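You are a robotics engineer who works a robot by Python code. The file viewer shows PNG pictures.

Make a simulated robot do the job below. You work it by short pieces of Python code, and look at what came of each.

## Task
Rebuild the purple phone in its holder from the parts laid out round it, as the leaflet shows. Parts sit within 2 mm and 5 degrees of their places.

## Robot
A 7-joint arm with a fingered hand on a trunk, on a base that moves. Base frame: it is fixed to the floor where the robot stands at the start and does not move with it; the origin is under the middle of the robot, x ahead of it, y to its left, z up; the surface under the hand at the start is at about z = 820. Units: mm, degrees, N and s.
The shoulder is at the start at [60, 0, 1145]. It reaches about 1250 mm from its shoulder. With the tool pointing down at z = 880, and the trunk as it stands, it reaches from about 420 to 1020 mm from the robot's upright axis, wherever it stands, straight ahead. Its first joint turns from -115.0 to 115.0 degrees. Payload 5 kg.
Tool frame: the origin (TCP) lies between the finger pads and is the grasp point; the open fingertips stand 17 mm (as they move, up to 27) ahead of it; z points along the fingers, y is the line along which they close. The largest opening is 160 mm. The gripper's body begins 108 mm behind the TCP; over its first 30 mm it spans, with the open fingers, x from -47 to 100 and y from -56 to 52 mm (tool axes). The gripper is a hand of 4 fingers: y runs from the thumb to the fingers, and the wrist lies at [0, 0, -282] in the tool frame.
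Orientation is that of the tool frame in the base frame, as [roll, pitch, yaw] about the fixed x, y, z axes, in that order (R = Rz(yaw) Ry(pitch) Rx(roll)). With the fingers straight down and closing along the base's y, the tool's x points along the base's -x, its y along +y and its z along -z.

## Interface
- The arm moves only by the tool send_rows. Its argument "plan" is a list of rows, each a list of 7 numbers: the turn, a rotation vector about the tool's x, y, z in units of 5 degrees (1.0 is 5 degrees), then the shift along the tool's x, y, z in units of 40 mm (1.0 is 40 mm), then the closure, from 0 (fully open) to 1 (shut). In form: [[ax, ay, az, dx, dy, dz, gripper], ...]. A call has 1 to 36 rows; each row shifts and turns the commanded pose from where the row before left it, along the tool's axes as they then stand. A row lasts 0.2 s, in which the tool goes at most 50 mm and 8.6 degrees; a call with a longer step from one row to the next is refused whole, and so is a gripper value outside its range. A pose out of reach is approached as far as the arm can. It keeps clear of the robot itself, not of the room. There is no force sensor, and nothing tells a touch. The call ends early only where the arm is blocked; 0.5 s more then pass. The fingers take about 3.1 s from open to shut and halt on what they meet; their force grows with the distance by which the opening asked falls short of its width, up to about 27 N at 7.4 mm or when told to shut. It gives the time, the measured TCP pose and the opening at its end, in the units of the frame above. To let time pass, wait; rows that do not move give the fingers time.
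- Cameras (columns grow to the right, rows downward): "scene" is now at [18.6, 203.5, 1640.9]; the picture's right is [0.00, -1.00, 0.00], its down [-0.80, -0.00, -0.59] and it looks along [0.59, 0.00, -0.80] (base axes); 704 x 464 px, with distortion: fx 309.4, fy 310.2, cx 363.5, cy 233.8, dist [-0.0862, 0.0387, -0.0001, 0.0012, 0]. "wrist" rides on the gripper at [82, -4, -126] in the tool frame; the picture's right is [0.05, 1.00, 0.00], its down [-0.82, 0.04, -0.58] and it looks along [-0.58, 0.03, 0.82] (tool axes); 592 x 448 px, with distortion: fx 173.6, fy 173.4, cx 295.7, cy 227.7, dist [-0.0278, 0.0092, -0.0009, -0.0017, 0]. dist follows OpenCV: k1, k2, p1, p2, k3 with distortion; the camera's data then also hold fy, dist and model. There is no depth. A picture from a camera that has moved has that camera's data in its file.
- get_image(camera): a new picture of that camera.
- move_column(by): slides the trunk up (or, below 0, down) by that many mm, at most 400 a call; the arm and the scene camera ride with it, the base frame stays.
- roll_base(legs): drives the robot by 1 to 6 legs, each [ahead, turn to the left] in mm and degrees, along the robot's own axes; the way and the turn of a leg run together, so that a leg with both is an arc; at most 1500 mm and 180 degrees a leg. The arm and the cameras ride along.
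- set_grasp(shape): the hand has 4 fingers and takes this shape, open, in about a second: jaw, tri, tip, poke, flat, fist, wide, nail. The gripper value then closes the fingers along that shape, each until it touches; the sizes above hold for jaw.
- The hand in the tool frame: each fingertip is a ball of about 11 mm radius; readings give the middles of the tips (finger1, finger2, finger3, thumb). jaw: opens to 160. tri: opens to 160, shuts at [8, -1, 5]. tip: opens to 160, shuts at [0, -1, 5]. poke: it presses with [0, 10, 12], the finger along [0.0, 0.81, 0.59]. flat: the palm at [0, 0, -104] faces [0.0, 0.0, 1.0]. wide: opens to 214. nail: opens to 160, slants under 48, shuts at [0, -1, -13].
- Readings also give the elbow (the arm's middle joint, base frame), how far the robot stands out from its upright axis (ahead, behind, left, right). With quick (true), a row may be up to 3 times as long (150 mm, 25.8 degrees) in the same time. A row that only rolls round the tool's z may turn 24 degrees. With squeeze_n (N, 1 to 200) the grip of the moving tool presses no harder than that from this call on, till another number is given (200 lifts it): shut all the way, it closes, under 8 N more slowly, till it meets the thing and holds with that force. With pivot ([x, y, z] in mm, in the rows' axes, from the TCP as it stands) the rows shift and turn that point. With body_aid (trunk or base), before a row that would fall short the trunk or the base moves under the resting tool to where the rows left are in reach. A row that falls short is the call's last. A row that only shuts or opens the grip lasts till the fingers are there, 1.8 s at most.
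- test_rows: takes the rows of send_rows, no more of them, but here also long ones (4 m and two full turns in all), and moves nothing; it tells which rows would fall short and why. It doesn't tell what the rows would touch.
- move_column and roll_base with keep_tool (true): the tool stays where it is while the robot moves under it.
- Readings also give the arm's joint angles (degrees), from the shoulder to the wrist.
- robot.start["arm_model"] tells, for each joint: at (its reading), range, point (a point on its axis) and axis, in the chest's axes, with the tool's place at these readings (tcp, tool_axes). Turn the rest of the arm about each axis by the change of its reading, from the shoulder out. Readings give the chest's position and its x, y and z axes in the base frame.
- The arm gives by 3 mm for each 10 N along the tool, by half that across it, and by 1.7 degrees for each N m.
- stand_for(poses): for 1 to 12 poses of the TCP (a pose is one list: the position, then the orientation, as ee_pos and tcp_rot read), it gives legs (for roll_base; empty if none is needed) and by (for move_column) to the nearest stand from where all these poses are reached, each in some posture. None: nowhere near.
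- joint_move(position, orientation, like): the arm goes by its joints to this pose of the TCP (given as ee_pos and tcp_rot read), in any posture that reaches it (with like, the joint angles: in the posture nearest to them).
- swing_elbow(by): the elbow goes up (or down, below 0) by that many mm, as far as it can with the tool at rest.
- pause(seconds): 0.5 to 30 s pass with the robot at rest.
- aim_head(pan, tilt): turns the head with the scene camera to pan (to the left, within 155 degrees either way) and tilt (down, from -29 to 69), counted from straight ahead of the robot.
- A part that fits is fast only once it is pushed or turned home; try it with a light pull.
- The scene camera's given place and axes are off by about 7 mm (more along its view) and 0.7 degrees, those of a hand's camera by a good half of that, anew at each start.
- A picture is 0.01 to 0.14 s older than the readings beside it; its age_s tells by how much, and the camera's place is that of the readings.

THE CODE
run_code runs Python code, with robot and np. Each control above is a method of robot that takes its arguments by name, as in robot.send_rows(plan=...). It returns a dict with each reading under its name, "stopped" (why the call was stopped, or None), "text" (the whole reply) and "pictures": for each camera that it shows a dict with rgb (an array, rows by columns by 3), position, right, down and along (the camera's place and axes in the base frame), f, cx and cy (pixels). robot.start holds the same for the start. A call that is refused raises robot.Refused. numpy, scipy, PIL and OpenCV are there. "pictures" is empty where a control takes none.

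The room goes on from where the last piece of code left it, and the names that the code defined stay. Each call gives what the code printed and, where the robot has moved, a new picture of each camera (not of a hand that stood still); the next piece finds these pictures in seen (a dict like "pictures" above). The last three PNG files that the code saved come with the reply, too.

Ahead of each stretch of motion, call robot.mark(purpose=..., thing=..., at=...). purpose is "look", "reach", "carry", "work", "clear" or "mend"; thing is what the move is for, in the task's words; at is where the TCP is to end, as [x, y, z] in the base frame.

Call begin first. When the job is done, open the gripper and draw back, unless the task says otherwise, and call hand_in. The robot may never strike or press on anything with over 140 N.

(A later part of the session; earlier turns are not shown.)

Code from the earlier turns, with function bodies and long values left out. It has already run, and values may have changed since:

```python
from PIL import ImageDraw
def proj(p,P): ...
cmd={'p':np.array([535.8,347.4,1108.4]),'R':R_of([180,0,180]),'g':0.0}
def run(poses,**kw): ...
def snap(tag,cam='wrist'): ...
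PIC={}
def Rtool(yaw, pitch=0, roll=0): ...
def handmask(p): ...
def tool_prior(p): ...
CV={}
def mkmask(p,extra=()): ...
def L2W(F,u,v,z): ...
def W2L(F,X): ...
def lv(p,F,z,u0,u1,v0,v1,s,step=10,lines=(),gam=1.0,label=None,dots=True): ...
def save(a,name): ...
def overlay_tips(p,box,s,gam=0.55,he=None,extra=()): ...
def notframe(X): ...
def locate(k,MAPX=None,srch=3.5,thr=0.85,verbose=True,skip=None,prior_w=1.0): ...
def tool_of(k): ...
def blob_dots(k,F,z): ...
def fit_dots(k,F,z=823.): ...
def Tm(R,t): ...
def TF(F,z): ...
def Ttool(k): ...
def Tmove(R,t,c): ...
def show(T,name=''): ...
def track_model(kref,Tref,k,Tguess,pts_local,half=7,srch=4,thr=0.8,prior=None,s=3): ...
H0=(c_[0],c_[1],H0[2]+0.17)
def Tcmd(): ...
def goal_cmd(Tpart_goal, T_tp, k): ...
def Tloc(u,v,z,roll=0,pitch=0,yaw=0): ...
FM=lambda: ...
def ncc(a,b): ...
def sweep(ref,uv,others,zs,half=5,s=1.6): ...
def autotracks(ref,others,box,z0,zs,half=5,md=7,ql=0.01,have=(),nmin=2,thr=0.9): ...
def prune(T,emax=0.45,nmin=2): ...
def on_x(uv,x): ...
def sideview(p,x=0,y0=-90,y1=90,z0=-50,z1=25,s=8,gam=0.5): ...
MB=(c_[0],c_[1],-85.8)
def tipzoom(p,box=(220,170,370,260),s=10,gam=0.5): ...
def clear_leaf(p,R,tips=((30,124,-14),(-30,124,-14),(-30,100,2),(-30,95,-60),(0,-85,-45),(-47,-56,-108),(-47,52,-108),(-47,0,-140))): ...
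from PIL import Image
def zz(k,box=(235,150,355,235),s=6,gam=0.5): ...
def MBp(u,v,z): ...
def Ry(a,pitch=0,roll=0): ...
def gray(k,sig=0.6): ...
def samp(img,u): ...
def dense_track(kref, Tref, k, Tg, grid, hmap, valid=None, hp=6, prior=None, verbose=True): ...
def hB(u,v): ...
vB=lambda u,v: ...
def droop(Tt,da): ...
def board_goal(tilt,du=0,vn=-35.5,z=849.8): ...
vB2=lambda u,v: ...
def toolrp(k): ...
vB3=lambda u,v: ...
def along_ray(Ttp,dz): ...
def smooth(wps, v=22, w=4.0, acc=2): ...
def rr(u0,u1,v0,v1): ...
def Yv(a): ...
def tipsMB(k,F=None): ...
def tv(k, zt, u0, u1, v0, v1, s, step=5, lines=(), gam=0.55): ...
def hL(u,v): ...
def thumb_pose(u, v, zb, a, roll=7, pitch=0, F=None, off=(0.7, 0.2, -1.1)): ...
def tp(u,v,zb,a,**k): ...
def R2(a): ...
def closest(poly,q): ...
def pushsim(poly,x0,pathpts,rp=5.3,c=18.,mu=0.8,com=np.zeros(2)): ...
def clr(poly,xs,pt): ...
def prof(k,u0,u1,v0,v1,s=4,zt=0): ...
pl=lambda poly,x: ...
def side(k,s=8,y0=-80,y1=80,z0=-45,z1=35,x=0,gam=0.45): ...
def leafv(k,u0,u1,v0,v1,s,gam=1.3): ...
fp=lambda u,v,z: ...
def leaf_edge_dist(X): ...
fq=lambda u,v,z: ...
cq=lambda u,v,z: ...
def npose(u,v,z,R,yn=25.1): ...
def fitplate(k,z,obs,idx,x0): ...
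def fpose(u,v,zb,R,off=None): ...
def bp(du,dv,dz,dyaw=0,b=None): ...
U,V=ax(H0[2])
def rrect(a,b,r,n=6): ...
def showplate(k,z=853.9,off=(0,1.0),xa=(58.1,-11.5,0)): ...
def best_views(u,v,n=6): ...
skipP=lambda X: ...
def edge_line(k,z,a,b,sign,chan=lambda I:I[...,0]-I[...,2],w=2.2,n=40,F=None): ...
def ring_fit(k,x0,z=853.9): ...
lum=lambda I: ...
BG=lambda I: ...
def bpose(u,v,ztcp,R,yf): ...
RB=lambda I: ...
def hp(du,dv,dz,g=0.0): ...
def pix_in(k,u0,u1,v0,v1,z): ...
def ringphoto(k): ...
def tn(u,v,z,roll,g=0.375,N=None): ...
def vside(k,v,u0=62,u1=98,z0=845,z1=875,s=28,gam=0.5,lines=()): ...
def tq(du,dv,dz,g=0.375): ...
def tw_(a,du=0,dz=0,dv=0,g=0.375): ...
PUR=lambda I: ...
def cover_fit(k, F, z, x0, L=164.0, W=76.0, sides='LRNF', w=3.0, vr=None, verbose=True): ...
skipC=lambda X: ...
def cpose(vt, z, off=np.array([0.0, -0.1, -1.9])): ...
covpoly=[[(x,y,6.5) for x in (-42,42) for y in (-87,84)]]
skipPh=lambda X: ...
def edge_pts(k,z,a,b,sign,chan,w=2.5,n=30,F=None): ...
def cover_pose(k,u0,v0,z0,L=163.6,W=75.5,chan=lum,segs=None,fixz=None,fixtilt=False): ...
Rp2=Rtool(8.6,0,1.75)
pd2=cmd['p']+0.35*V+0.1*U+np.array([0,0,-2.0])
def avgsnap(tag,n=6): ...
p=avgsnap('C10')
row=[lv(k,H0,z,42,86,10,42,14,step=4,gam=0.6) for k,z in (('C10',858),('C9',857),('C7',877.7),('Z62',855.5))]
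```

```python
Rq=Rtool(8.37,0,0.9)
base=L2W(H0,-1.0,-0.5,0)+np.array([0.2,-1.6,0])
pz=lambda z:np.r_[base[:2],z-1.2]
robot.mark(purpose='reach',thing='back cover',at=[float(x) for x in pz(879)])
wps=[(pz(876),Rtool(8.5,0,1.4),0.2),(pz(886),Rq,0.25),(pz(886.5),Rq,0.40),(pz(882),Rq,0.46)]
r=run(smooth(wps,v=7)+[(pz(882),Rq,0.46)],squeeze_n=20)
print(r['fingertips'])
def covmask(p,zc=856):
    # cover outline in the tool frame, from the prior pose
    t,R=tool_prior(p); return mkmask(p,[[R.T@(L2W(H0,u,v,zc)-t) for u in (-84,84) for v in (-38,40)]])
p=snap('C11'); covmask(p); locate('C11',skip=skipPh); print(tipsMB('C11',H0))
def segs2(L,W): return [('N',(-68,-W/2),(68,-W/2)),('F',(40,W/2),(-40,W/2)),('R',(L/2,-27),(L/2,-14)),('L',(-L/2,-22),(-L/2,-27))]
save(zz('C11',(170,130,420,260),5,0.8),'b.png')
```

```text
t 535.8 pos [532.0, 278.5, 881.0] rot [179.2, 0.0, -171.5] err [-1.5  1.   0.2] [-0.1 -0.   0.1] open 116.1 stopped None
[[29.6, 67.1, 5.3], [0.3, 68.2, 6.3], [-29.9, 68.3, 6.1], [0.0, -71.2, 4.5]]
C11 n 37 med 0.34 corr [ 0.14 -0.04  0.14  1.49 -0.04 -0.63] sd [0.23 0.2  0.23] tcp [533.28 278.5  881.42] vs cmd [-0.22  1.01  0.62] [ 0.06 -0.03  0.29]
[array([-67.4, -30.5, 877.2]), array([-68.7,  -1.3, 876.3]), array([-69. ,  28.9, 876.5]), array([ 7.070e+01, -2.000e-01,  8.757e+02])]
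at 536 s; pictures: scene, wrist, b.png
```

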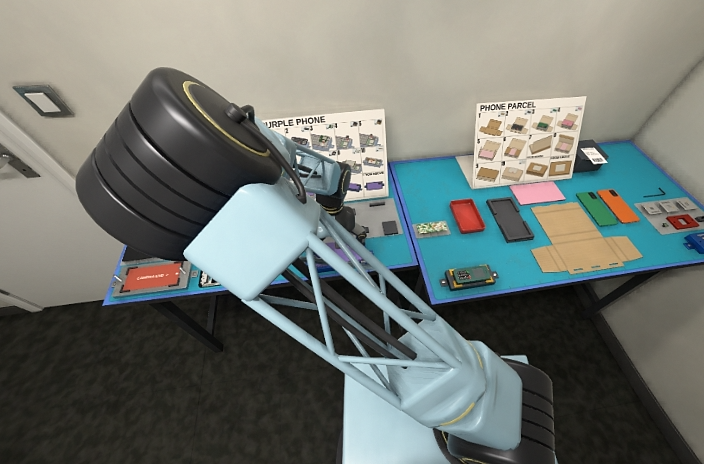

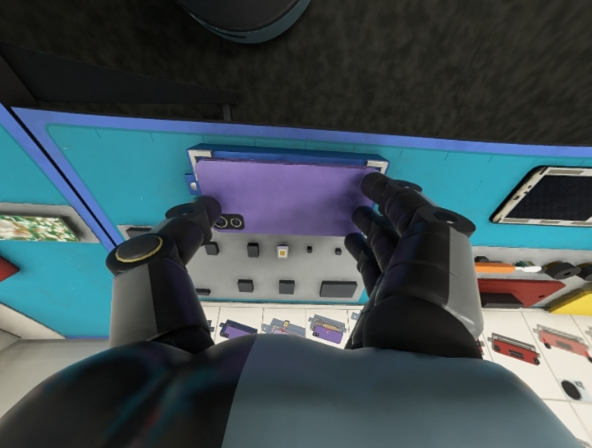

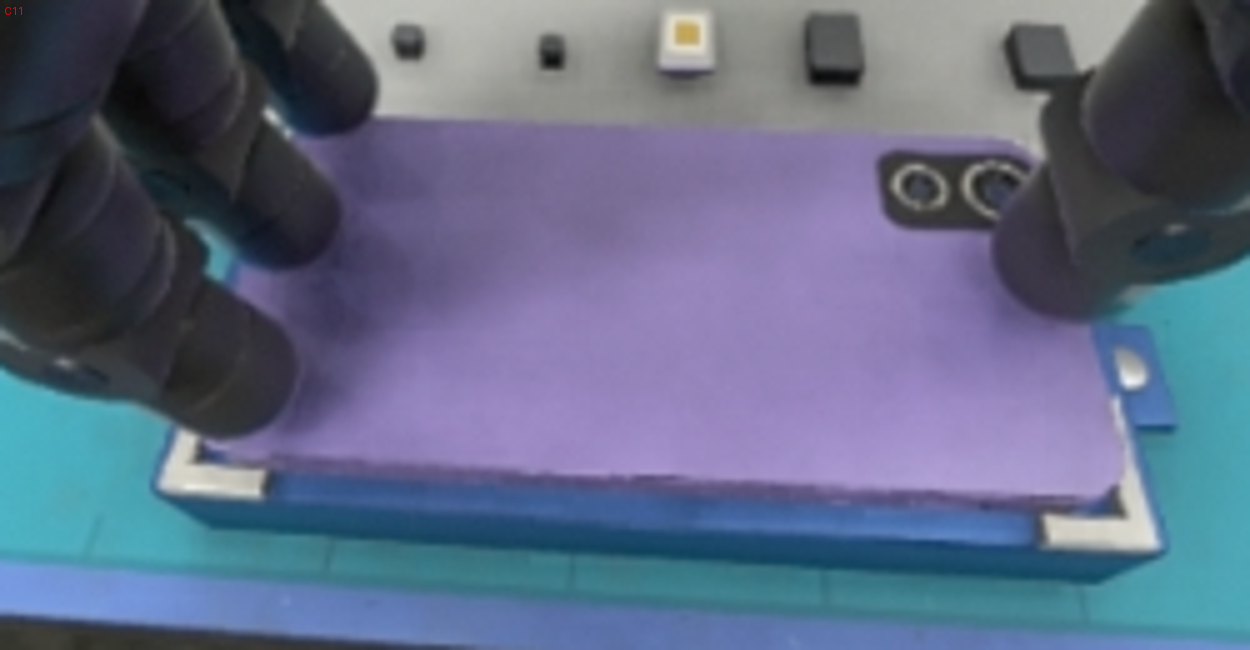

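```python
Rq=Rtool(8.37,0,0.5)
p0=cmd['p'].copy(); pA=p0+np.array([0,0,-3.0]); pB=p0+np.array([0,0,-6.3]); pC=pB+1.2*U+1.6*V
robot.mark(purpose='work',thing='back cover',at=[float(x) for x in pC])
r=run([(p0+np.array([0,0,-1.]),Rq,0.485),(p0+np.array([0,0,-2.]),Rq,0.505),(pA,Rq,0.505),(p0+np.array([0,0,-4.5]),Rq,0.505),(p0+np.array([0,0,-5.6]),Rq,0.505),(pB,Rq,0.505),(pB,Rq,0.505),((pB+pC)/2,Rq,0.505),(pC,Rq,0.505)])
print(r['fingertips'])
p=avgsnap('C12',3); covmask(p); locate('C12',skip=skipPh); print(tipsMB('C12',H0))
save(zz('C12',(170,130,420,260),5,0.8),'b.png')
def edges(k,z=857.5):
    o={}
    for n,a,b in (('N-',(-55,-37.6),(-20,-37.6)),('N+',(15,-37.6),(65,-37.6)),('F',(40,37.6),(-30,37.6)),('R',(81,-28),(81,-18))):
        o[n]=np.round(edge_line(k,z,a,b,1,PUR,3,20)[0],2).tolist()
    o['brk']=[np.round(edge_line(k,850.4,a,b,1,lum,2.5,12)[0],2).tolist() for a,b in (((87,-41),(87,-33)),((-84,-42),(-72,-42)),((72,-42),(84,-42)))]
    print(k,o)
for k in ('C10','C11','C12'): edges(k)
save(np.hstack([lv(k,H0,858,42,86,10,42,10,step=4,gam=0.6) for k in ('C10','C11','C12')]),'a.png')
```

```text
t 537.9 pos [536.1, 278.0, 875.2] rot [179.3, 0.0, -171.5] err [0.8 1.5 0.7] [0.2 0.  0.1] open 104.4 stopped None
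[[30.1, 62.1, 5.9], [0.2, 62.9, 6.5], [-30.0, 64.2, 5.7], [-0.2, -65.8, 3.7]]
C12 n 34 med 0.38 corr [ 0.18  0.    0.18  0.63 -0.77 -0.9 ] sd [0.24 0.24 0.26] tcp [535.3  277.98 874.78] vs cmd [0.04 1.44 0.28] [0.48 0.05 0.37]
[array([-61.6, -29.2, 869.9]), array([-6.260e+01,  7.000e-01,  8.694e+02]), array([-64.1,  30.9, 870.2]), array([ 66.1,   1.9, 869.9])]
C10 {'N-': [-37.5, -38.38], 'N+': [40.0, -37.96], 'F': [5.0, 37.99], 'R': [81.3, -23.0], 'brk': [[86.77, -37.0], [-78.0, -43.44], [78.0, -42.98]]}
C11 {'N-': [-37.5, -38.47], 'N+': [40.0, -37.99], 'F': [5.0, 37.96], 'R': [81.09, -23.0], 'brk': [[86.8, -37.0], [-78.0, -43.23], [78.0, -42.71]]}
C12 {'N-': [-37.5, -38.52], 'N+': [40.0, -37.87], 'F': [5.0, 38.32], 'R': [82.11, -23.0], 'brk': [[86.7, -37.0], [-78.0, -43.0], [78.0, -42.43]]}
at 538 s; pictures: scene, wrist, b.png, a.png
```

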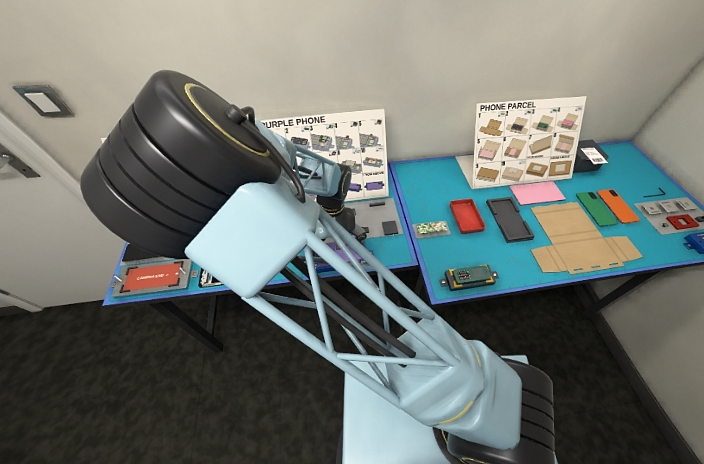

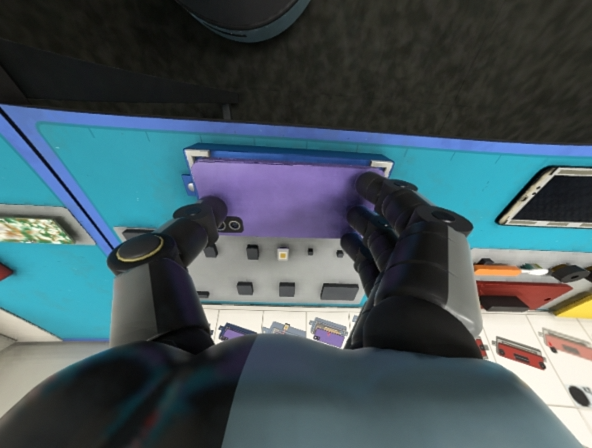

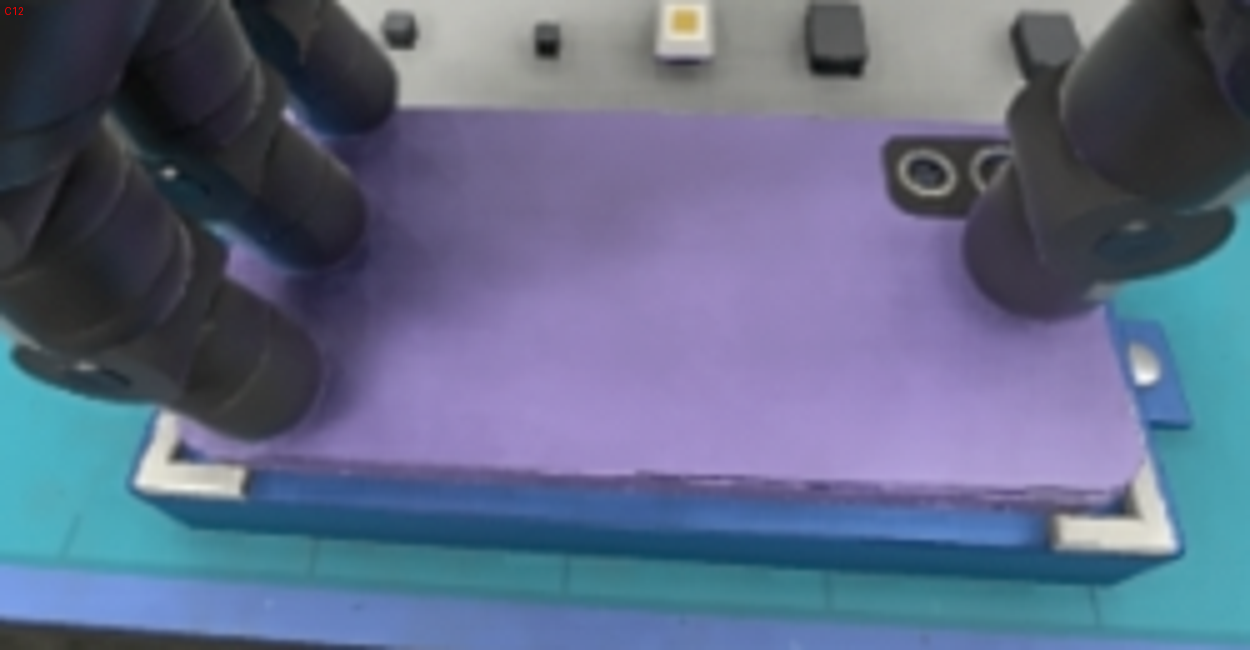

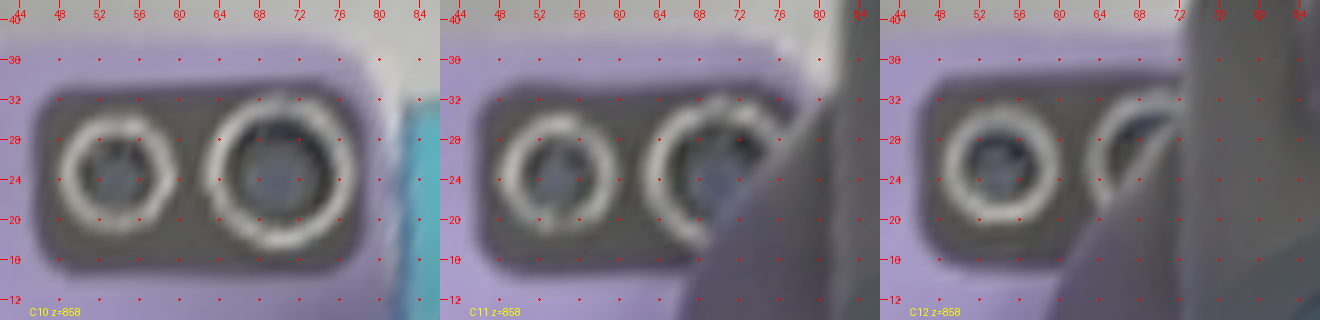

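```python
pD=pC+np.array([0,0,-5.0])
robot.mark(purpose='work',thing='back cover',at=[float(x) for x in pD])
r=run([(pC+np.array([0,0,-z]),Rq,0.505) for z in (1,2.2,3.5,4.5,5,5)])
print(r['fingertips'])
p=avgsnap('C13',3); covmask(p); locate('C13',skip=skipPh); print(tipsMB('C13',H0))
save(zz('C13',(170,130,420,260),5,0.8),'b.png')
edges('C13',857.5); edges('C13',855.5)
save(np.hstack([lv(k,H0,858,42,86,10,42,10,step=4,gam=0.6) for k in ('C11','C12','C13')]),'a.png')
```

```text
t 539.3 pos [534.7, 278.1, 872.8] rot [179.3, 0.0, -171.6] err [-0.6  1.6  3.3] [0.2 0.  0. ] open 104.8 stopped None
[[29.4, 65.0, 5.6], [0.2, 63.7, 6.2], [-30.0, 64.2, 5.7], [-0.3, -66.1, 2.5]]
C13 n 35 med 0.49 corr [ 0.13 -0.01  0.07  0.93 -0.03 -0.39] sd [0.24 0.23 0.25] tcp [535.52 278.54 873.58] vs cmd [0.26 2.   4.08] [0.35 0.07 0.11]
[array([-65.1, -27.9, 869. ]), array([-63.9,   1.3, 868.3]), array([-64.5,  31.5, 868.8]), array([ 65.9,   2. , 870.1])]
C13 {'N-': [-37.5, -38.36], 'N+': [40.0, -38.03], 'F': [5.0, 37.83], 'R': [80.69, -23.0], 'brk': [[86.89, -37.0], [-78.0, -43.02], [78.0, -42.61]]}
C13 {'N-': [-37.5, -37.93], 'N+': [40.0, -37.58], 'F': [5.0, 39.09], 'R': [81.58, -23.0], 'brk': [[86.89, -37.0], [-78.0, -43.02], [78.0, -42.61]]}
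at 539 s; pictures: scene, wrist, b.png, a.png
```

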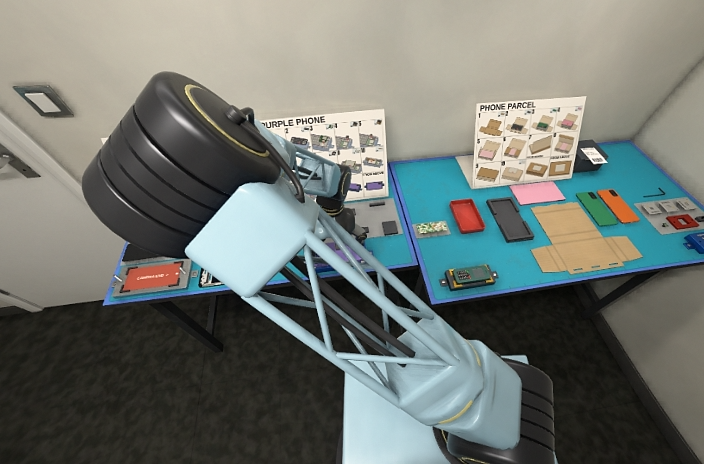

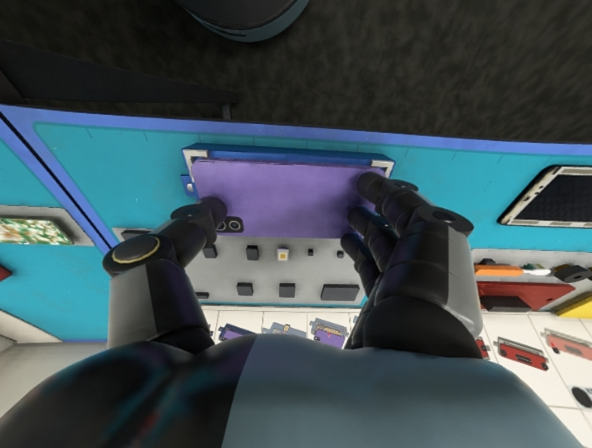

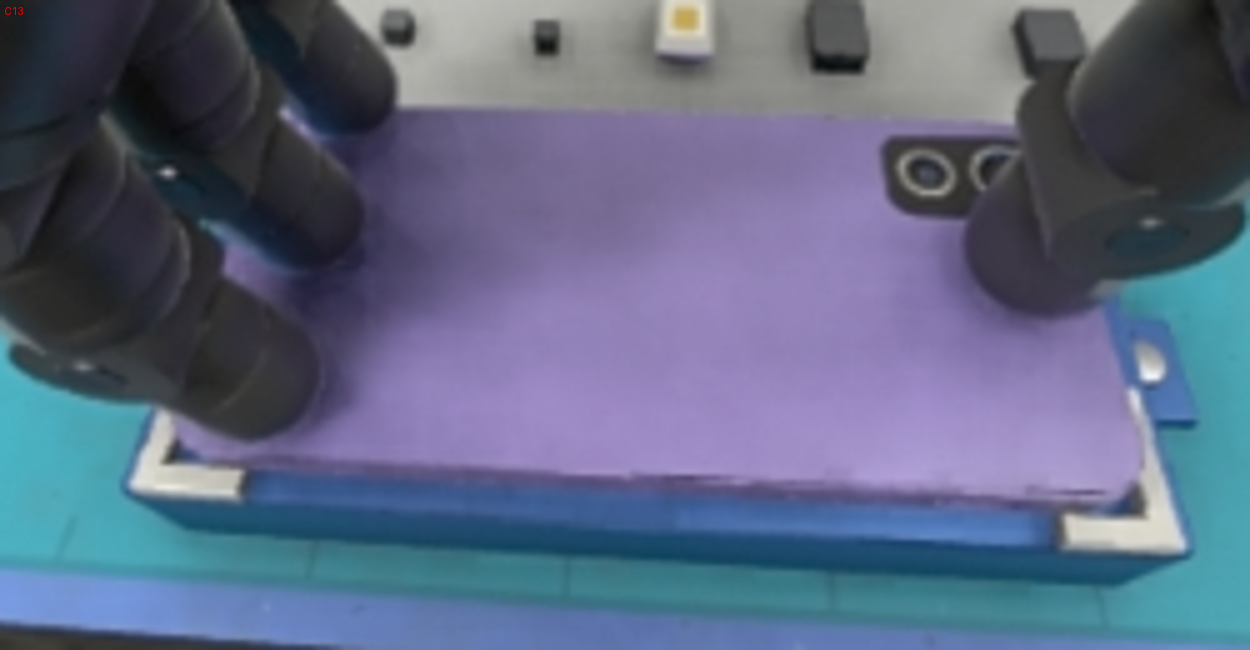

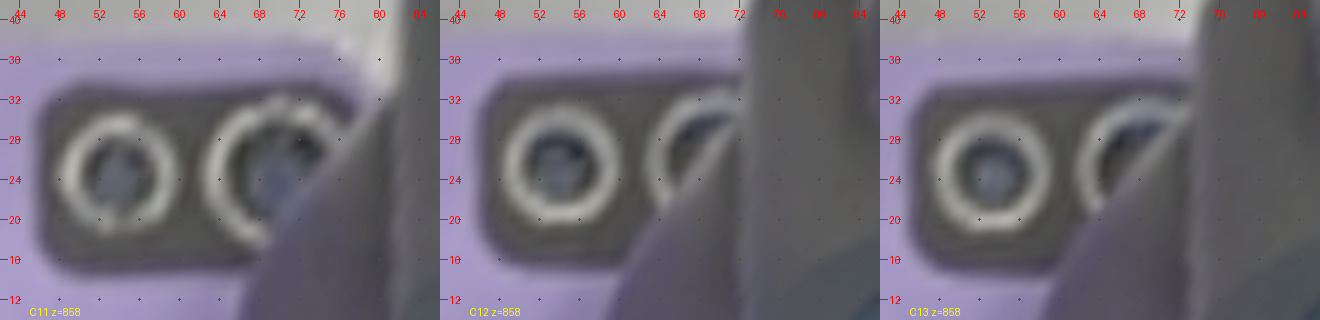

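```python
Rq2=Rtool(8.37,0,1.3)
pE=pC+np.array([0,0,-11.0])
r=run([(pC+np.array([0,0,-z]),Rtool(8.37,0,ro),0.505) for z,ro in ((6.5,0.7),(8,0.9),(9.5,1.1),(11,1.3),(11,1.3),(11,1.3))],squeeze_n=27)
print(r['fingertips'])
p=avgsnap('C14',3); covmask(p); locate('C14',skip=skipPh); print(tipsMB('C14',H0))
save(zz('C14',(170,130,420,260),5,0.8),'b.png')
edges('C14',857.5); edges('C14',855.5)
save(np.hstack([lv(k,H0,858,42,86,10,42,10,step=4,gam=0.6) for k in ('C12','C13','C14')]),'a.png')
```

```text
t 540.6 pos [535.0, 277.6, 873.1] rot [179.2, 0.2, -171.8] err [-0.3  1.1  9.6] [-0.5 -0.3 -0.2] open 106.4 stopped None
[[29.9, 63.7, 7.7], [0.2, 63.7, 6.2], [-29.9, 62.8, 6.4], [-0.2, -66.0, 4.1]]
C14 n 35 med 0.48 corr [-0.03  0.03  0.13  0.59  0.3  -0.04] sd [0.23 0.18 0.21] tcp [535.63 278.08 873.76] vs cmd [ 0.37  1.53 10.26] [-0.53 -0.22 -0.04]
[array([-63.5, -28.2, 866.8]), array([-63.4,   1.5, 868.4]), array([-62.5,  31.6, 868.3]), array([ 66.3,   1.8, 868.8])]
C14 {'N-': [-37.5, -38.46], 'N+': [40.0, -38.28], 'F': [5.0, 37.57], 'R': [80.67, -23.0], 'brk': [[86.69, -37.0], [-78.0, -43.21], [78.0, -42.92]]}
C14 {'N-': [-37.5, -38.0], 'N+': [40.0, -37.87], 'F': [5.0, 38.94], 'R': [81.5, -23.0], 'brk': [[86.69, -37.0], [-78.0, -43.21], [78.0, -42.92]]}
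at 541 s; pictures: scene, wrist, b.png, a.png
```

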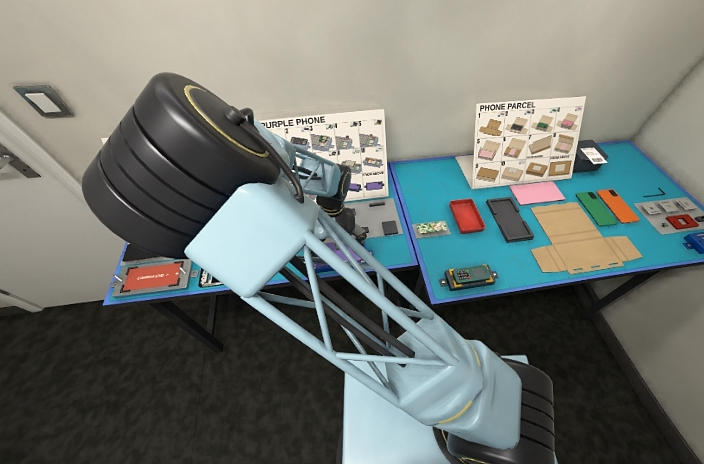

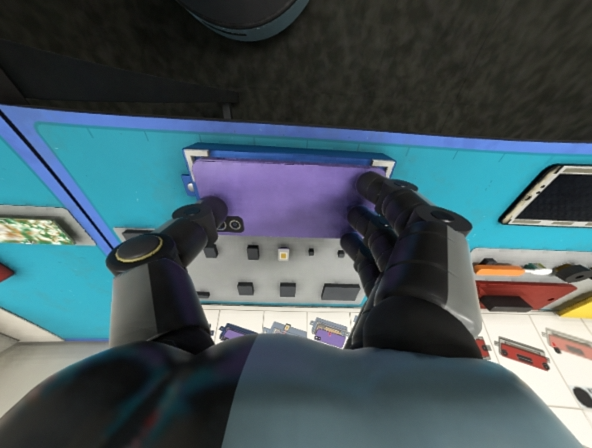

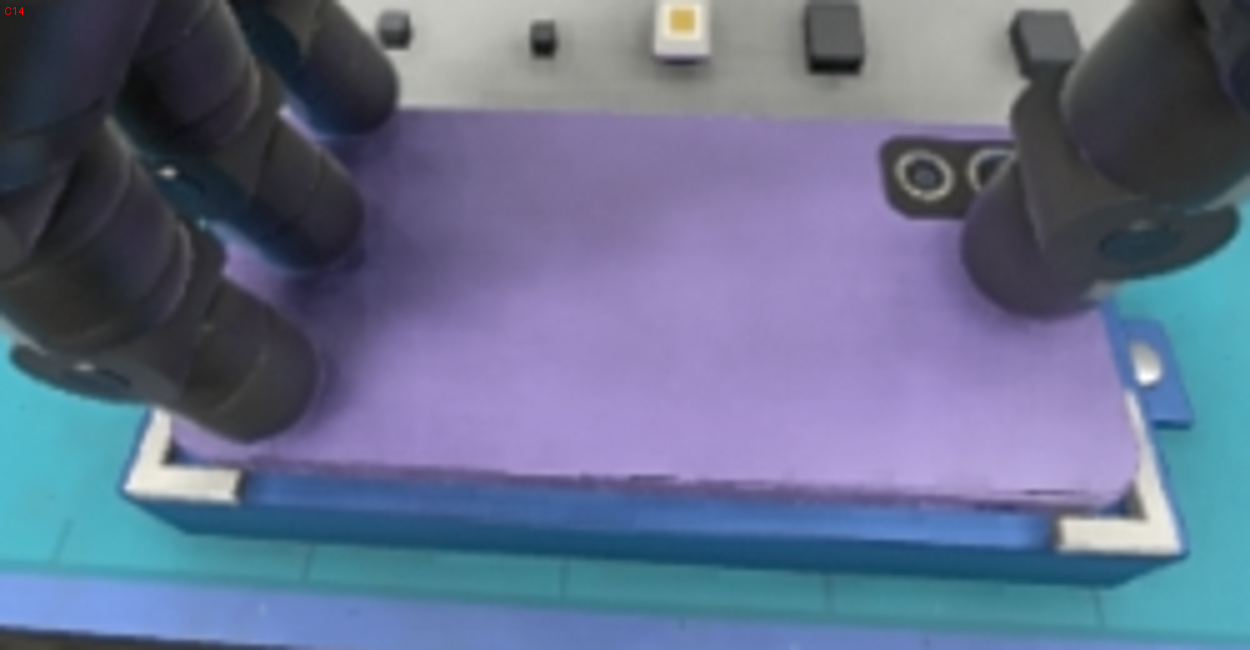

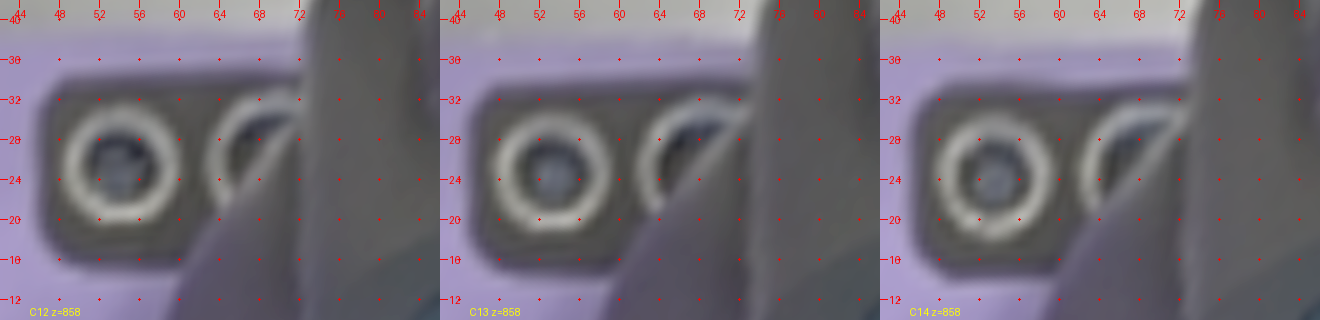

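```python
pF=pC+np.array([0,0,-2.6])
r=run([(pC+np.array([0,0,-z]),Rtool(8.37,0,ro),0.505) for z,ro in ((8.5,1.1),(6,0.8),(4,0.6),(2.6,0.5),(2.6,0.5))]+[(pF+V*d,Rq,0.505) for d in (1,2,3,3.5)])
p=avgsnap('C15',3); covmask(p); locate('C15',skip=skipPh); print(tipsMB('C15',H0))
save(zz('C15',(170,130,420,260),5,0.8),'b.png')
edges('C14',855.5); edges('C15',855.5)
save(np.hstack([lv(k,H0,856,42,86,10,42,10,step=4,gam=0.6) for k in ('C13','C14','C15')]),'a.png')
```

```text
t 542.8 pos [538.1, 278.4, 873.8] rot [179.4, 0.0, -171.7] err [-0.6  1.3  1.9] [ 0.1  0.  -0.1] open 105.2 stopped None
C15 n 33 med 0.5 corr [ 0.06  0.03 -0.02  0.23  0.61  0.29] sd [0.23 0.23 0.23] tcp [537.87 278.88 874.25] vs cmd [-0.85  1.83  2.35] [ 0.2   0.05 -0.08]
[array([-63.2, -25.9, 869.2]), array([-63.9,   3.9, 868.8]), array([-63. ,  34. , 868.6]), array([ 64.6,   4. , 869.2])]
C14 {'N-': [-37.5, -38.0], 'N+': [40.0, -37.87], 'F': [5.0, 38.94], 'R': [81.5, -23.0], 'brk': [[86.69, -37.0], [-78.0, -43.21], [78.0, -42.92]]}
C15 {'N-': [-37.5, -38.07], 'N+': [40.0, -38.03], 'F': [5.0, 38.9], 'R': [81.75, -23.0], 'brk': [[86.74, -37.0], [-78.0, -43.26], [78.0, -42.96]]}
at 543 s; pictures: scene, wrist, b.png, a.png
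```

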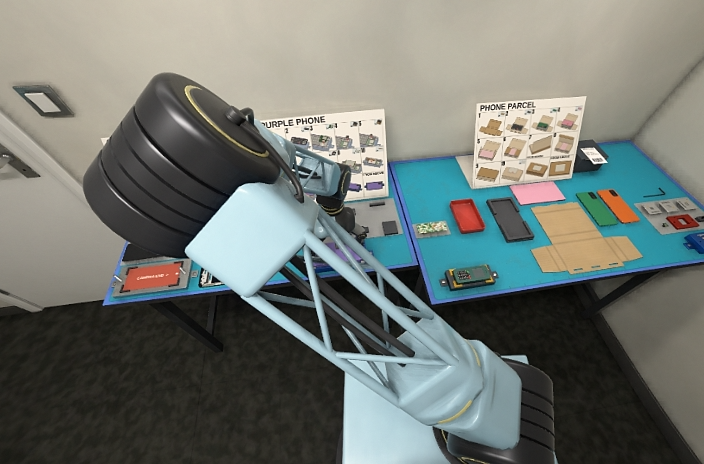

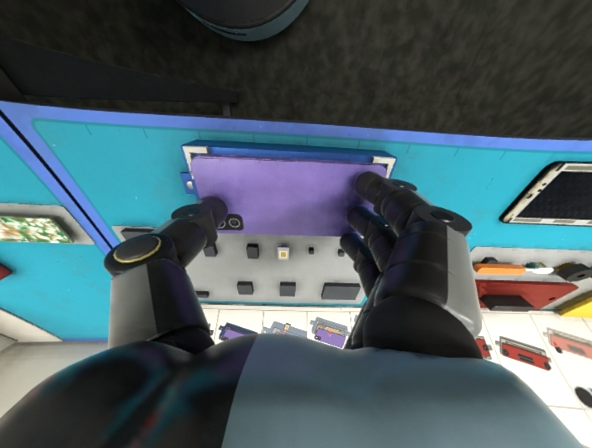

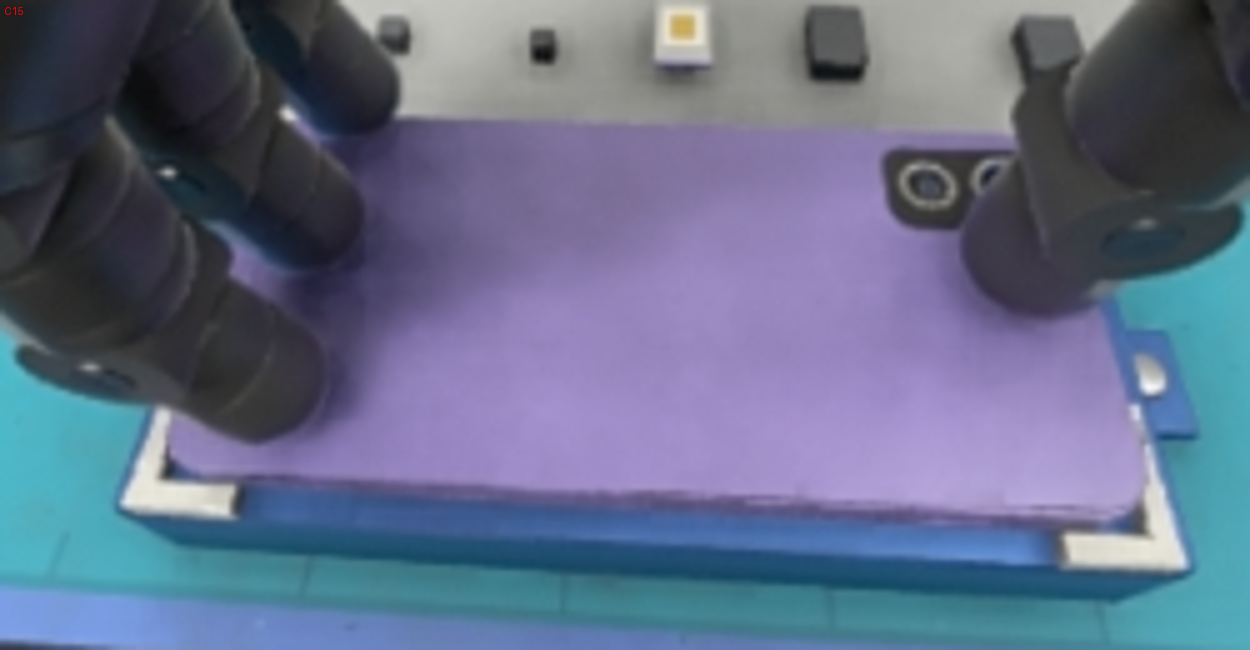

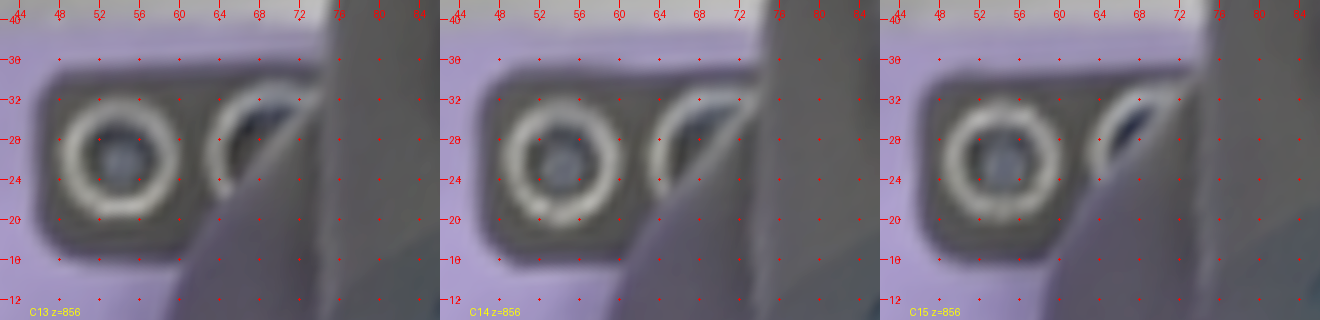

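```python
Xs_=L2W(H0,54,-37.6,848.6); cands=[]
for k,c in CV.items():
    if 'rgb' not in c: continue
    try:
        u=proj(c,Xs_)
        if not(3<u[0]<588 and 3<u[1]<444): continue
        if k in PIC and handmask(PIC[k])[int(u[1]),int(u[0])]==0: continue
        dz=np.linalg.norm(proj(c,Xs_+np.array([0,0,1.]))-u); du=np.linalg.norm(proj(c,Xs_+U)-u)
        cp=W2L(H0,c['position'])
        if cp[1]<-45: cands.append((round(float(dz),2),round(float(du),2),k,np.round(cp).tolist()))
    except Exception as e: pass
cands.sort(reverse=True); print(*cands[:24],sep='\n')
Xt=MBp(14.5,-87.5,831.2); c2=[]
for k,c in CV.items():
    if 'rgb' not in c: continue
    try:
        u=proj(c,Xt)
        if not(3<u[0]<588 and 3<u[1]<444): continue
        if k in PIC and handmask(PIC[k])[int(u[1]),int(u[0])]==0: continue
        c2.append((round(float(np.linalg.norm(proj(c,Xt+U)-u)),2),round(float(np.linalg.norm(proj(c,Xt+V)-u)),2),round(float(np.linalg.norm(proj(c,Xt+[0,0,1.])-u)),2),k,np.round(W2L(MB,c['position'])).tolist()))
    except Exception as e: pass
c2.sort(reverse=True); print(*c2[:16],sep='\n')
```

```text
(1.98, 1.39, 'G11', [-191.0, -147.0, 969.0])
(1.98, 1.39, 'G10', [-191.0, -147.0, 969.0])
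(1.73, 1.48, 'V11', [-158.0, -96.0, 994.0])
(1.58, 1.57, 'W11', [-88.0, -59.0, 977.0])
(1.52, 1.4, 'V9', [-157.0, -98.0, 1005.0])
(1.52, 1.4, 'V10', [-156.0, -98.0, 1005.0])
(1.51, 1.15, 'G7', [-193.0, -153.0, 977.0])
(1.36, 1.52, 'W8', [-75.0, -57.0, 981.0])
(1.35, 1.52, 'W9', [-74.0, -58.0, 981.0])
(1.35, 1.51, 'W10', [-74.0, -58.0, 981.0])
(1.27, 1.48, 'W7', [-73.0, -57.0, 986.0])
(1.06, 1.26, 'V8', [-73.0, -96.0, 981.0])
(1.05, 1.26, 'V7', [-72.0, -96.0, 981.0])
(1.04, 1.25, 'V6', [-72.0, -97.0, 981.0])
(0.99, 1.21, 'V5', [-74.0, -96.0, 987.0])
(0.96, 1.22, 'X9', [-74.0, -78.0, 995.0])
(0.74, 1.02, 'Z57', [151.0, -71.0, 995.0])
(0.71, 1.29, 'Z24', [130.0, -98.0, 992.0])
(0.7, 1.3, 'Z23', [126.0, -99.0, 992.0])
(0.65, 1.14, 'Z44', [141.0, -73.0, 998.0])
(0.61, 1.23, 'Z22', [120.0, -99.0, 1001.0])
(0.58, 1.23, 'X6', [-14.0, -79.0, 998.0])
(0.58, 1.22, 'X7', [-15.0, -78.0, 999.0])
(0.58, 1.15, 'Z27', [100.0, -114.0, 995.0])
(2.11, 2.62, 1.41, 'K6', [-70.0, -90.0, 961.0])
(1.96, 2.4, 0.96, 'K5', [-47.0, -88.0, 961.0])
(1.94, 3.81, 3.04, 'Y5', [172.0, -44.0, 965.0])
(1.94, 3.79, 3.03, 'Y4', [172.0, -44.0, 965.0])
(1.93, 2.48, 1.52, 'X2', [-89.0, -92.0, 966.0])
(1.92, 2.47, 1.51, 'X3', [-89.0, -93.0, 966.0])
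(1.9, 3.65, 2.9, 'Y3', [172.0, -44.0, 967.0])
(1.87, 2.39, 0.27, 'K8', [4.0, -77.0, 953.0])
(1.85, 2.36, 0.26, 'K9', [5.0, -78.0, 954.0])
(1.83, 2.34, 0.25, 'K10', [4.0, -78.0, 955.0])
(1.82, 2.37, 0.42, 'K1', [-8.0, -76.0, 958.0])
(1.82, 2.32, 0.31, 'J3', [-2.0, -79.0, 954.0])
(1.8, 2.49, 0.51, 'L3', [-1.0, -64.0, 967.0])
(1.8, 2.29, 0.31, 'J4', [-2.0, -79.0, 955.0])
(1.79, 2.29, 0.2, 'K2', [12.0, -77.0, 958.0])
(1.77, 2.26, 0.53, 'K12', [-3.0, -63.0, 959.0])
at 543 s; pictures: none, as the robot has not moved
```

```python
def lab(a,t):
    im=Image.fromarray(a); ImageDraw.Draw(im).text((30,im.height-14),t,fill='yellow'); return np.array(im)
ks=['G11','V11','W11','V9','W8','V8','Z57','Z24']
ims=[lab(vside(k,-37.2,35,78,840,858,15,gam=0.6),k) for k in ks]
save(np.vstack([np.hstack(ims[i:i+2]) for i in range(0,8,2)]),'a.png')
ks=['K6','K5','K8','J3','K2','L3','X2','C14']
ims=[lv(k,MB,831.2,2,28,-106,-70,12,step=4,gam=1.4) for k in ks]
save(np.vstack([np.hstack(ims[i:i+4]) for i in range(0,8,4)]),'b.png')
```

```text
at 543 s; pictures: a.png, b.png
```

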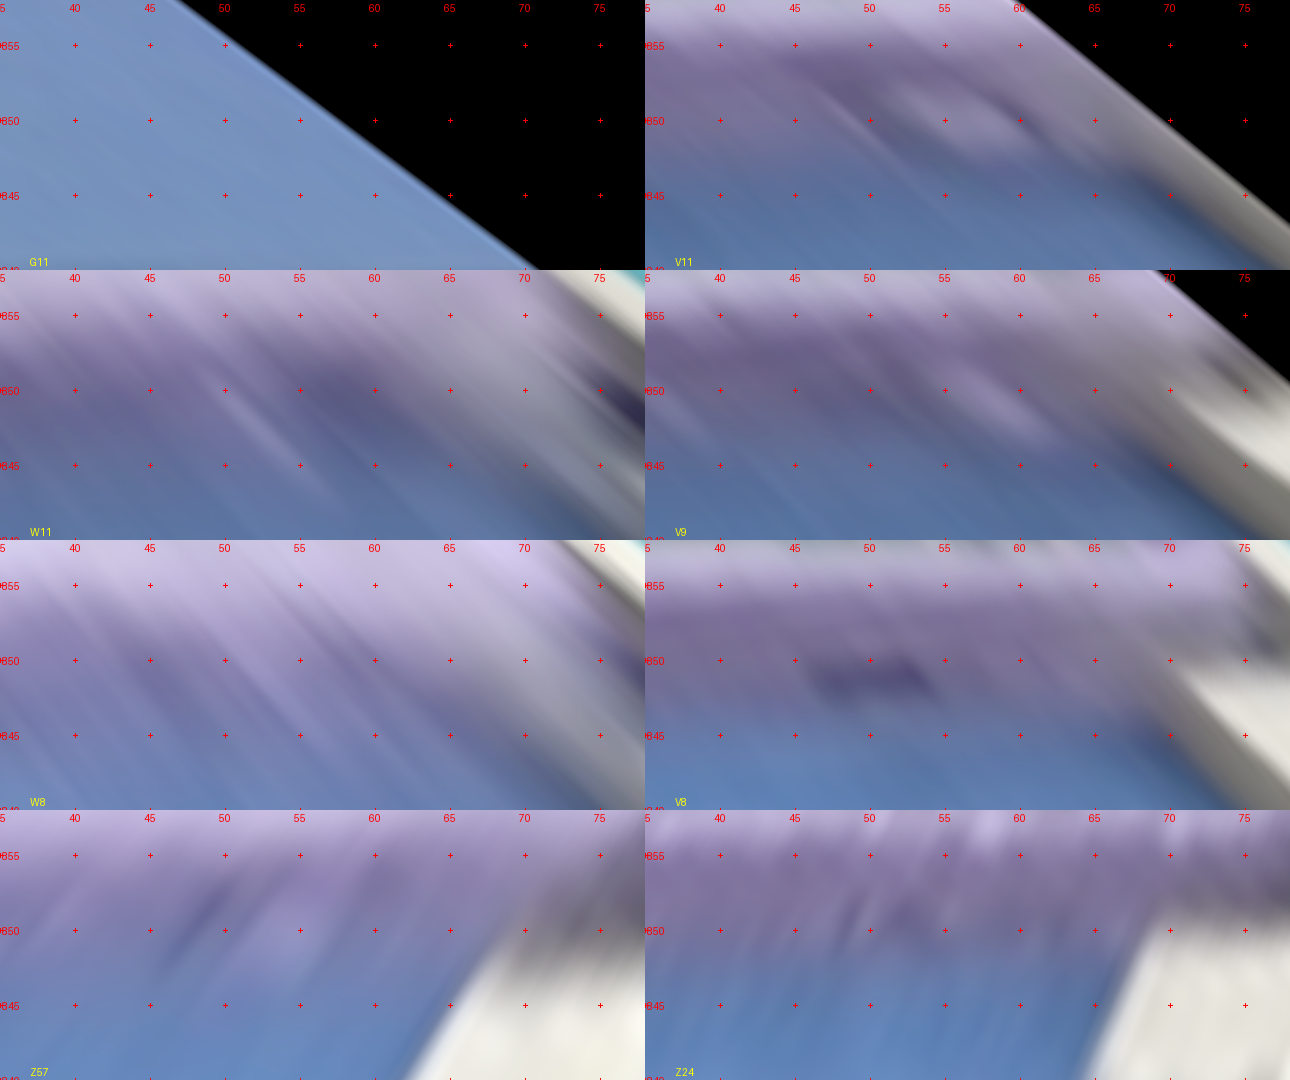

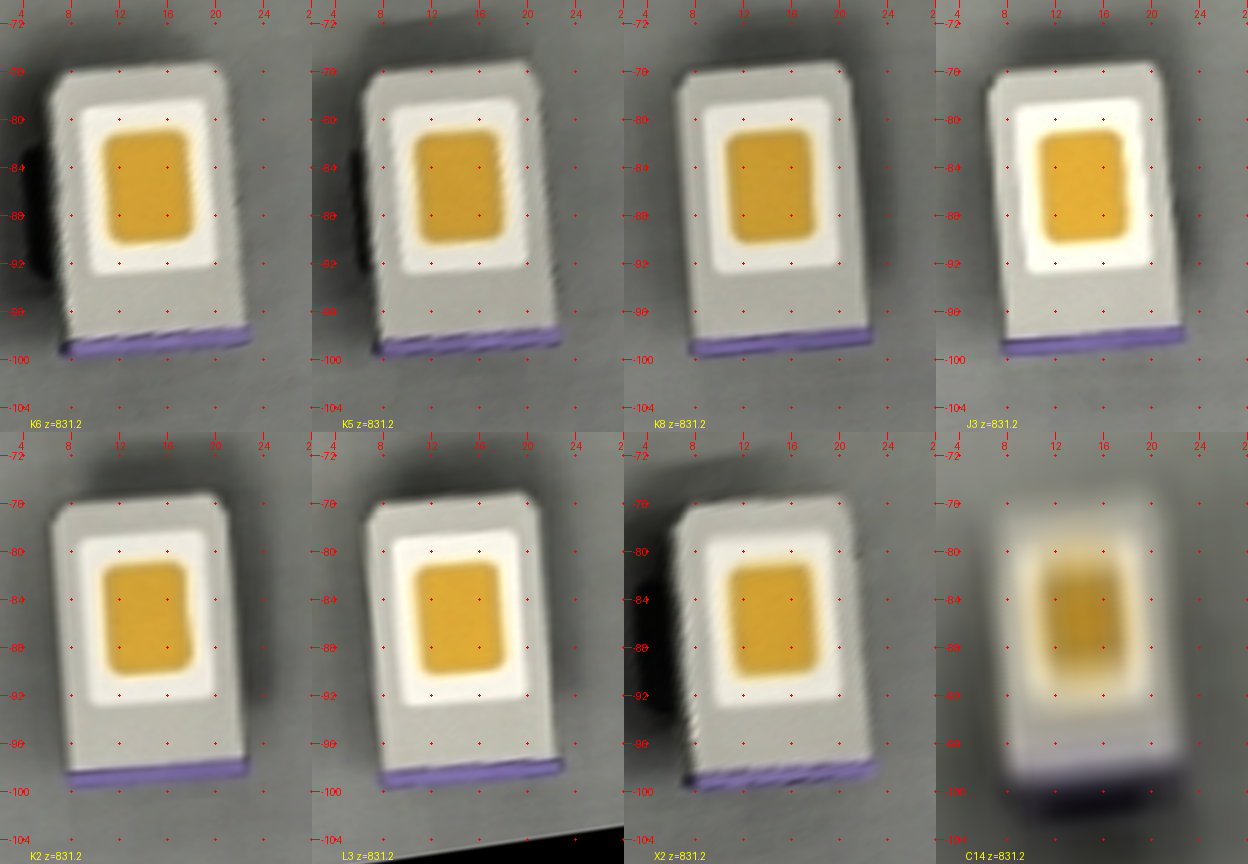

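```python
rows=[]
for k,c in CV.items():
    if 'rgb' not in c: continue
    try:
        u=proj(c,Xs_)
        if not(12<u[0]<580 and 12<u[1]<436): continue
        if (Xs_-c['position'])@c['along']<0.5*np.linalg.norm(Xs_-c['position']): continue
        if k in PIC and handmask(PIC[k])[int(u[1]),int(u[0])]==0: continue
        cp=W2L(H0,c['position']); el=np.degrees(np.arctan2(cp[2]-848.6,-37.2-cp[1]))
        rows.append((round(float(el),1),k,np.round(cp).tolist(),round(float(np.linalg.norm(proj(c,Xs_+U)-u)),2)))
    except Exception as e: pass
rows.sort(); print(len(rows)); print(*rows[:40],sep='\n'); print(*rows[-25:],sep='\n')
```

```text
110
(48.0, 'G7', [-193.0, -153.0, 977.0], 1.15)
(60.3, 'Z15', [53.0, -118.0, 991.0], 1.08)
(62.3, 'Z27', [100.0, -114.0, 995.0], 1.15)
(65.6, 'V6', [-72.0, -97.0, 981.0], 1.25)
(65.8, 'V8', [-73.0, -96.0, 981.0], 1.26)
(65.9, 'V7', [-72.0, -96.0, 981.0], 1.26)
(66.1, 'N11', [51.0, -93.0, 975.0], 1.31)
(66.3, 'N8', [53.0, -96.0, 982.0], 1.25)
(66.3, 'N9', [53.0, -94.0, 979.0], 1.27)
(66.4, 'N10', [51.0, -93.0, 976.0], 1.3)
(66.9, 'Z23', [126.0, -99.0, 992.0], 1.3)
(67.0, 'Z24', [130.0, -98.0, 992.0], 1.29)
(67.1, 'N7', [51.0, -96.0, 988.0], 1.2)
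(67.1, 'V5', [-74.0, -96.0, 987.0], 1.21)
(67.5, 'Z26', [96.0, -98.0, 996.0], 1.22)
(67.6, 'Z17', [115.0, -101.0, 1005.0], 1.14)
(67.6, 'Z25', [86.0, -98.0, 997.0], 1.19)
(67.7, 'Z16', [114.0, -101.0, 1005.0], 1.14)
(67.8, 'V11', [-158.0, -96.0, 994.0], 1.48)
(67.8, 'Z22', [120.0, -99.0, 1001.0], 1.23)
(68.0, 'N12', [54.0, -89.0, 977.0], 1.29)
(68.3, 'Z10', [52.0, -90.0, 982.0], 1.25)
(68.6, 'Z61', [104.0, -101.0, 1011.0], 1.07)
(68.8, 'Z60', [100.0, -101.0, 1013.0], 1.08)
(68.9, 'V10', [-156.0, -98.0, 1005.0], 1.4)
(68.9, 'V9', [-157.0, -98.0, 1005.0], 1.4)
(68.9, 'Z58', [109.0, -101.0, 1014.0], 1.02)
(68.9, 'Z59', [104.0, -100.0, 1013.0], 1.06)
(69.6, 'Z6', [57.0, -89.0, 987.0], 1.22)
(71.4, 'Z40', [82.0, -88.0, 1000.0], 1.12)
(71.9, 'Z41', [101.0, -86.0, 999.0], 1.12)
(72.5, 'Z62', [94.0, -88.0, 1011.0], 1.19)
(72.7, 'Z63', [96.0, -88.0, 1012.0], 1.17)
(73.0, 'Z14', [55.0, -78.0, 982.0], 1.32)
(74.4, 'X9', [-74.0, -78.0, 995.0], 1.22)
(74.5, 'X6', [-14.0, -79.0, 998.0], 1.23)
(74.8, 'X7', [-15.0, -78.0, 999.0], 1.22)
(74.9, 'X8', [-15.0, -78.0, 999.0], 1.22)
(75.0, 'C11', [-0.0, -80.0, 1007.0], 1.16)
(75.0, 'C14', [-0.0, -78.0, 999.0], 1.22)
(81.9, 'O8', [82.0, -56.0, 979.0], 1.45)
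(82.1, 'Z7', [57.0, -56.0, 987.0], 1.4)
(82.2, 'M8', [56.0, -60.0, 1016.0], 1.1)
(82.2, 'P6', [68.0, -55.0, 980.0], 1.47)
(82.2, 'Q6', [41.0, -55.0, 981.0], 1.49)
(82.3, 'Q5', [42.0, -55.0, 984.0], 1.47)
(83.2, 'O7', [65.0, -53.0, 980.0], 1.48)
(83.2, 'P4', [50.0, -53.0, 980.0], 1.5)
(83.4, 'P5', [49.0, -53.0, 982.0], 1.48)
(83.5, 'O6', [65.0, -52.0, 981.0], 1.48)
(83.5, 'P3', [50.0, -53.0, 986.0], 1.44)
(83.6, 'O5', [66.0, -53.0, 986.0], 1.43)
(84.2, 'Y16', [110.0, -50.0, 978.0], 1.18)
(85.7, 'W0', [-83.0, -66.0, 1234.0], 0.5)
(86.6, 'Y13', [90.0, -45.0, 983.0], 1.32)
(86.6, 'Y14', [90.0, -45.0, 983.0], 1.32)
(86.7, 'Y11', [91.0, -45.0, 992.0], 1.25)
(86.7, 'Y12', [93.0, -45.0, 983.0], 1.29)
(87.4, 'Y15', [100.0, -43.0, 981.0], 1.25)
(100.3, 'I1', [42.0, -6.0, 1020.0], 1.42)
(100.3, 'I2', [42.0, -6.0, 1020.0], 1.42)
(102.5, 'S2', [-7.0, -5.0, 994.0], 2.04)
(105.9, 'H6', [-73.0, 4.0, 993.0], 0.69)
(150.1, 'Y7', [282.0, 170.0, 967.0], 0.71)
(152.5, 'Y8', [282.0, 169.0, 956.0], 0.77)
at 543 s; pictures: none, as the robot has not moved
```

```python
ks=['G7','Z15','Z27','N11','N8','N9','N10','N7','N12','Z10','V6','Z6']
ims=[lab(vside(k,-37.2,35,78,835,860,10,gam=0.6),k) for k in ks]
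save(np.vstack([np.hstack(ims[i:i+3]) for i in range(0,12,3)]),'a.png')
ks=['W0','A','C','D','E','H6','I1','I2']
ims=[]
for k in ks:
    ims.append(lv(k,H0,850,35,80,-50,-5,7,step=5,gam=0.6))
save(np.vstack([np.hstack(ims[i:i+4]) for i in range(0,8,4)]),'b.png')
print({k:np.round(W2L(H0,CV[k]['position'])).tolist() for k in CV if k[0] in 'ABCDEFGH' and len(k)<4})
```

```text
{'A': [4.0, 140.0, 1065.0], 'B': [-36.0, 101.0, 964.0], 'C': [59.0, 4.0, 950.0], 'D': [-88.0, 20.0, 979.0], 'E': [-197.0, -5.0, 1011.0], 'F1': [-205.0, -4.0, 965.0], 'F2': [-205.0, -5.0, 965.0], 'F3': [-194.0, -34.0, 965.0], 'G': [-189.0, -34.0, 1009.0], 'F4': [-192.0, -32.0, 965.0], 'G2': [-193.0, -32.0, 978.0], 'F5': [-191.0, -33.0, 964.0], 'F6': [-191.0, -33.0, 964.0], 'G3': [-191.0, -33.0, 965.0], 'G3b': [-191.0, -32.0, 965.0], 'G4': [-192.0, -33.0, 969.0], 'G5': [-192.0, -32.0, 970.0], 'G6': [-192.0, -122.0, 966.0], 'G7': [-193.0, -153.0, 977.0], 'G8': [-189.0, -147.0, 962.0], 'G9': [-192.0, -147.0, 962.0], 'G10': [-191.0, -147.0, 969.0], 'G11': [-191.0, -147.0, 969.0], 'H1': [-107.0, 5.0, 998.0], 'H2': [-102.0, 2.0, 1001.0], 'H3': [-102.0, 1.0, 994.0], 'H4': [-102.0, 2.0, 992.0], 'H5': [-103.0, 2.0, 991.0], 'H6': [-73.0, 4.0, 993.0], 'C1': [253.0, 70.0, 1013.0], 'C2': [253.0, 75.0, 982.0], 'C3': [254.0, 73.0, 966.0], 'C4': [254.0, 73.0, 962.0], 'C5': [253.0, 71.0, 962.0], 'C6': [253.0, 72.0, 983.0], 'C7': [-3.0, -79.0, 1010.0], 'C8': [-2.0, -78.0, 992.0], 'C9': [-0.0, -78.0, 990.0], 'C10': [-0.0, -78.0, 989.0], 'C11': [-0.0, -80.0, 1007.0], 'C12': [1.0, -78.0, 1001.0], 'C13': [-0.0, -77.0, 1000.0], 'C14': [-0.0, -78.0, 999.0], 'C15': [-1.0, -75.0, 1000.0]}
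at 543 s; pictures: a.png, b.png
```

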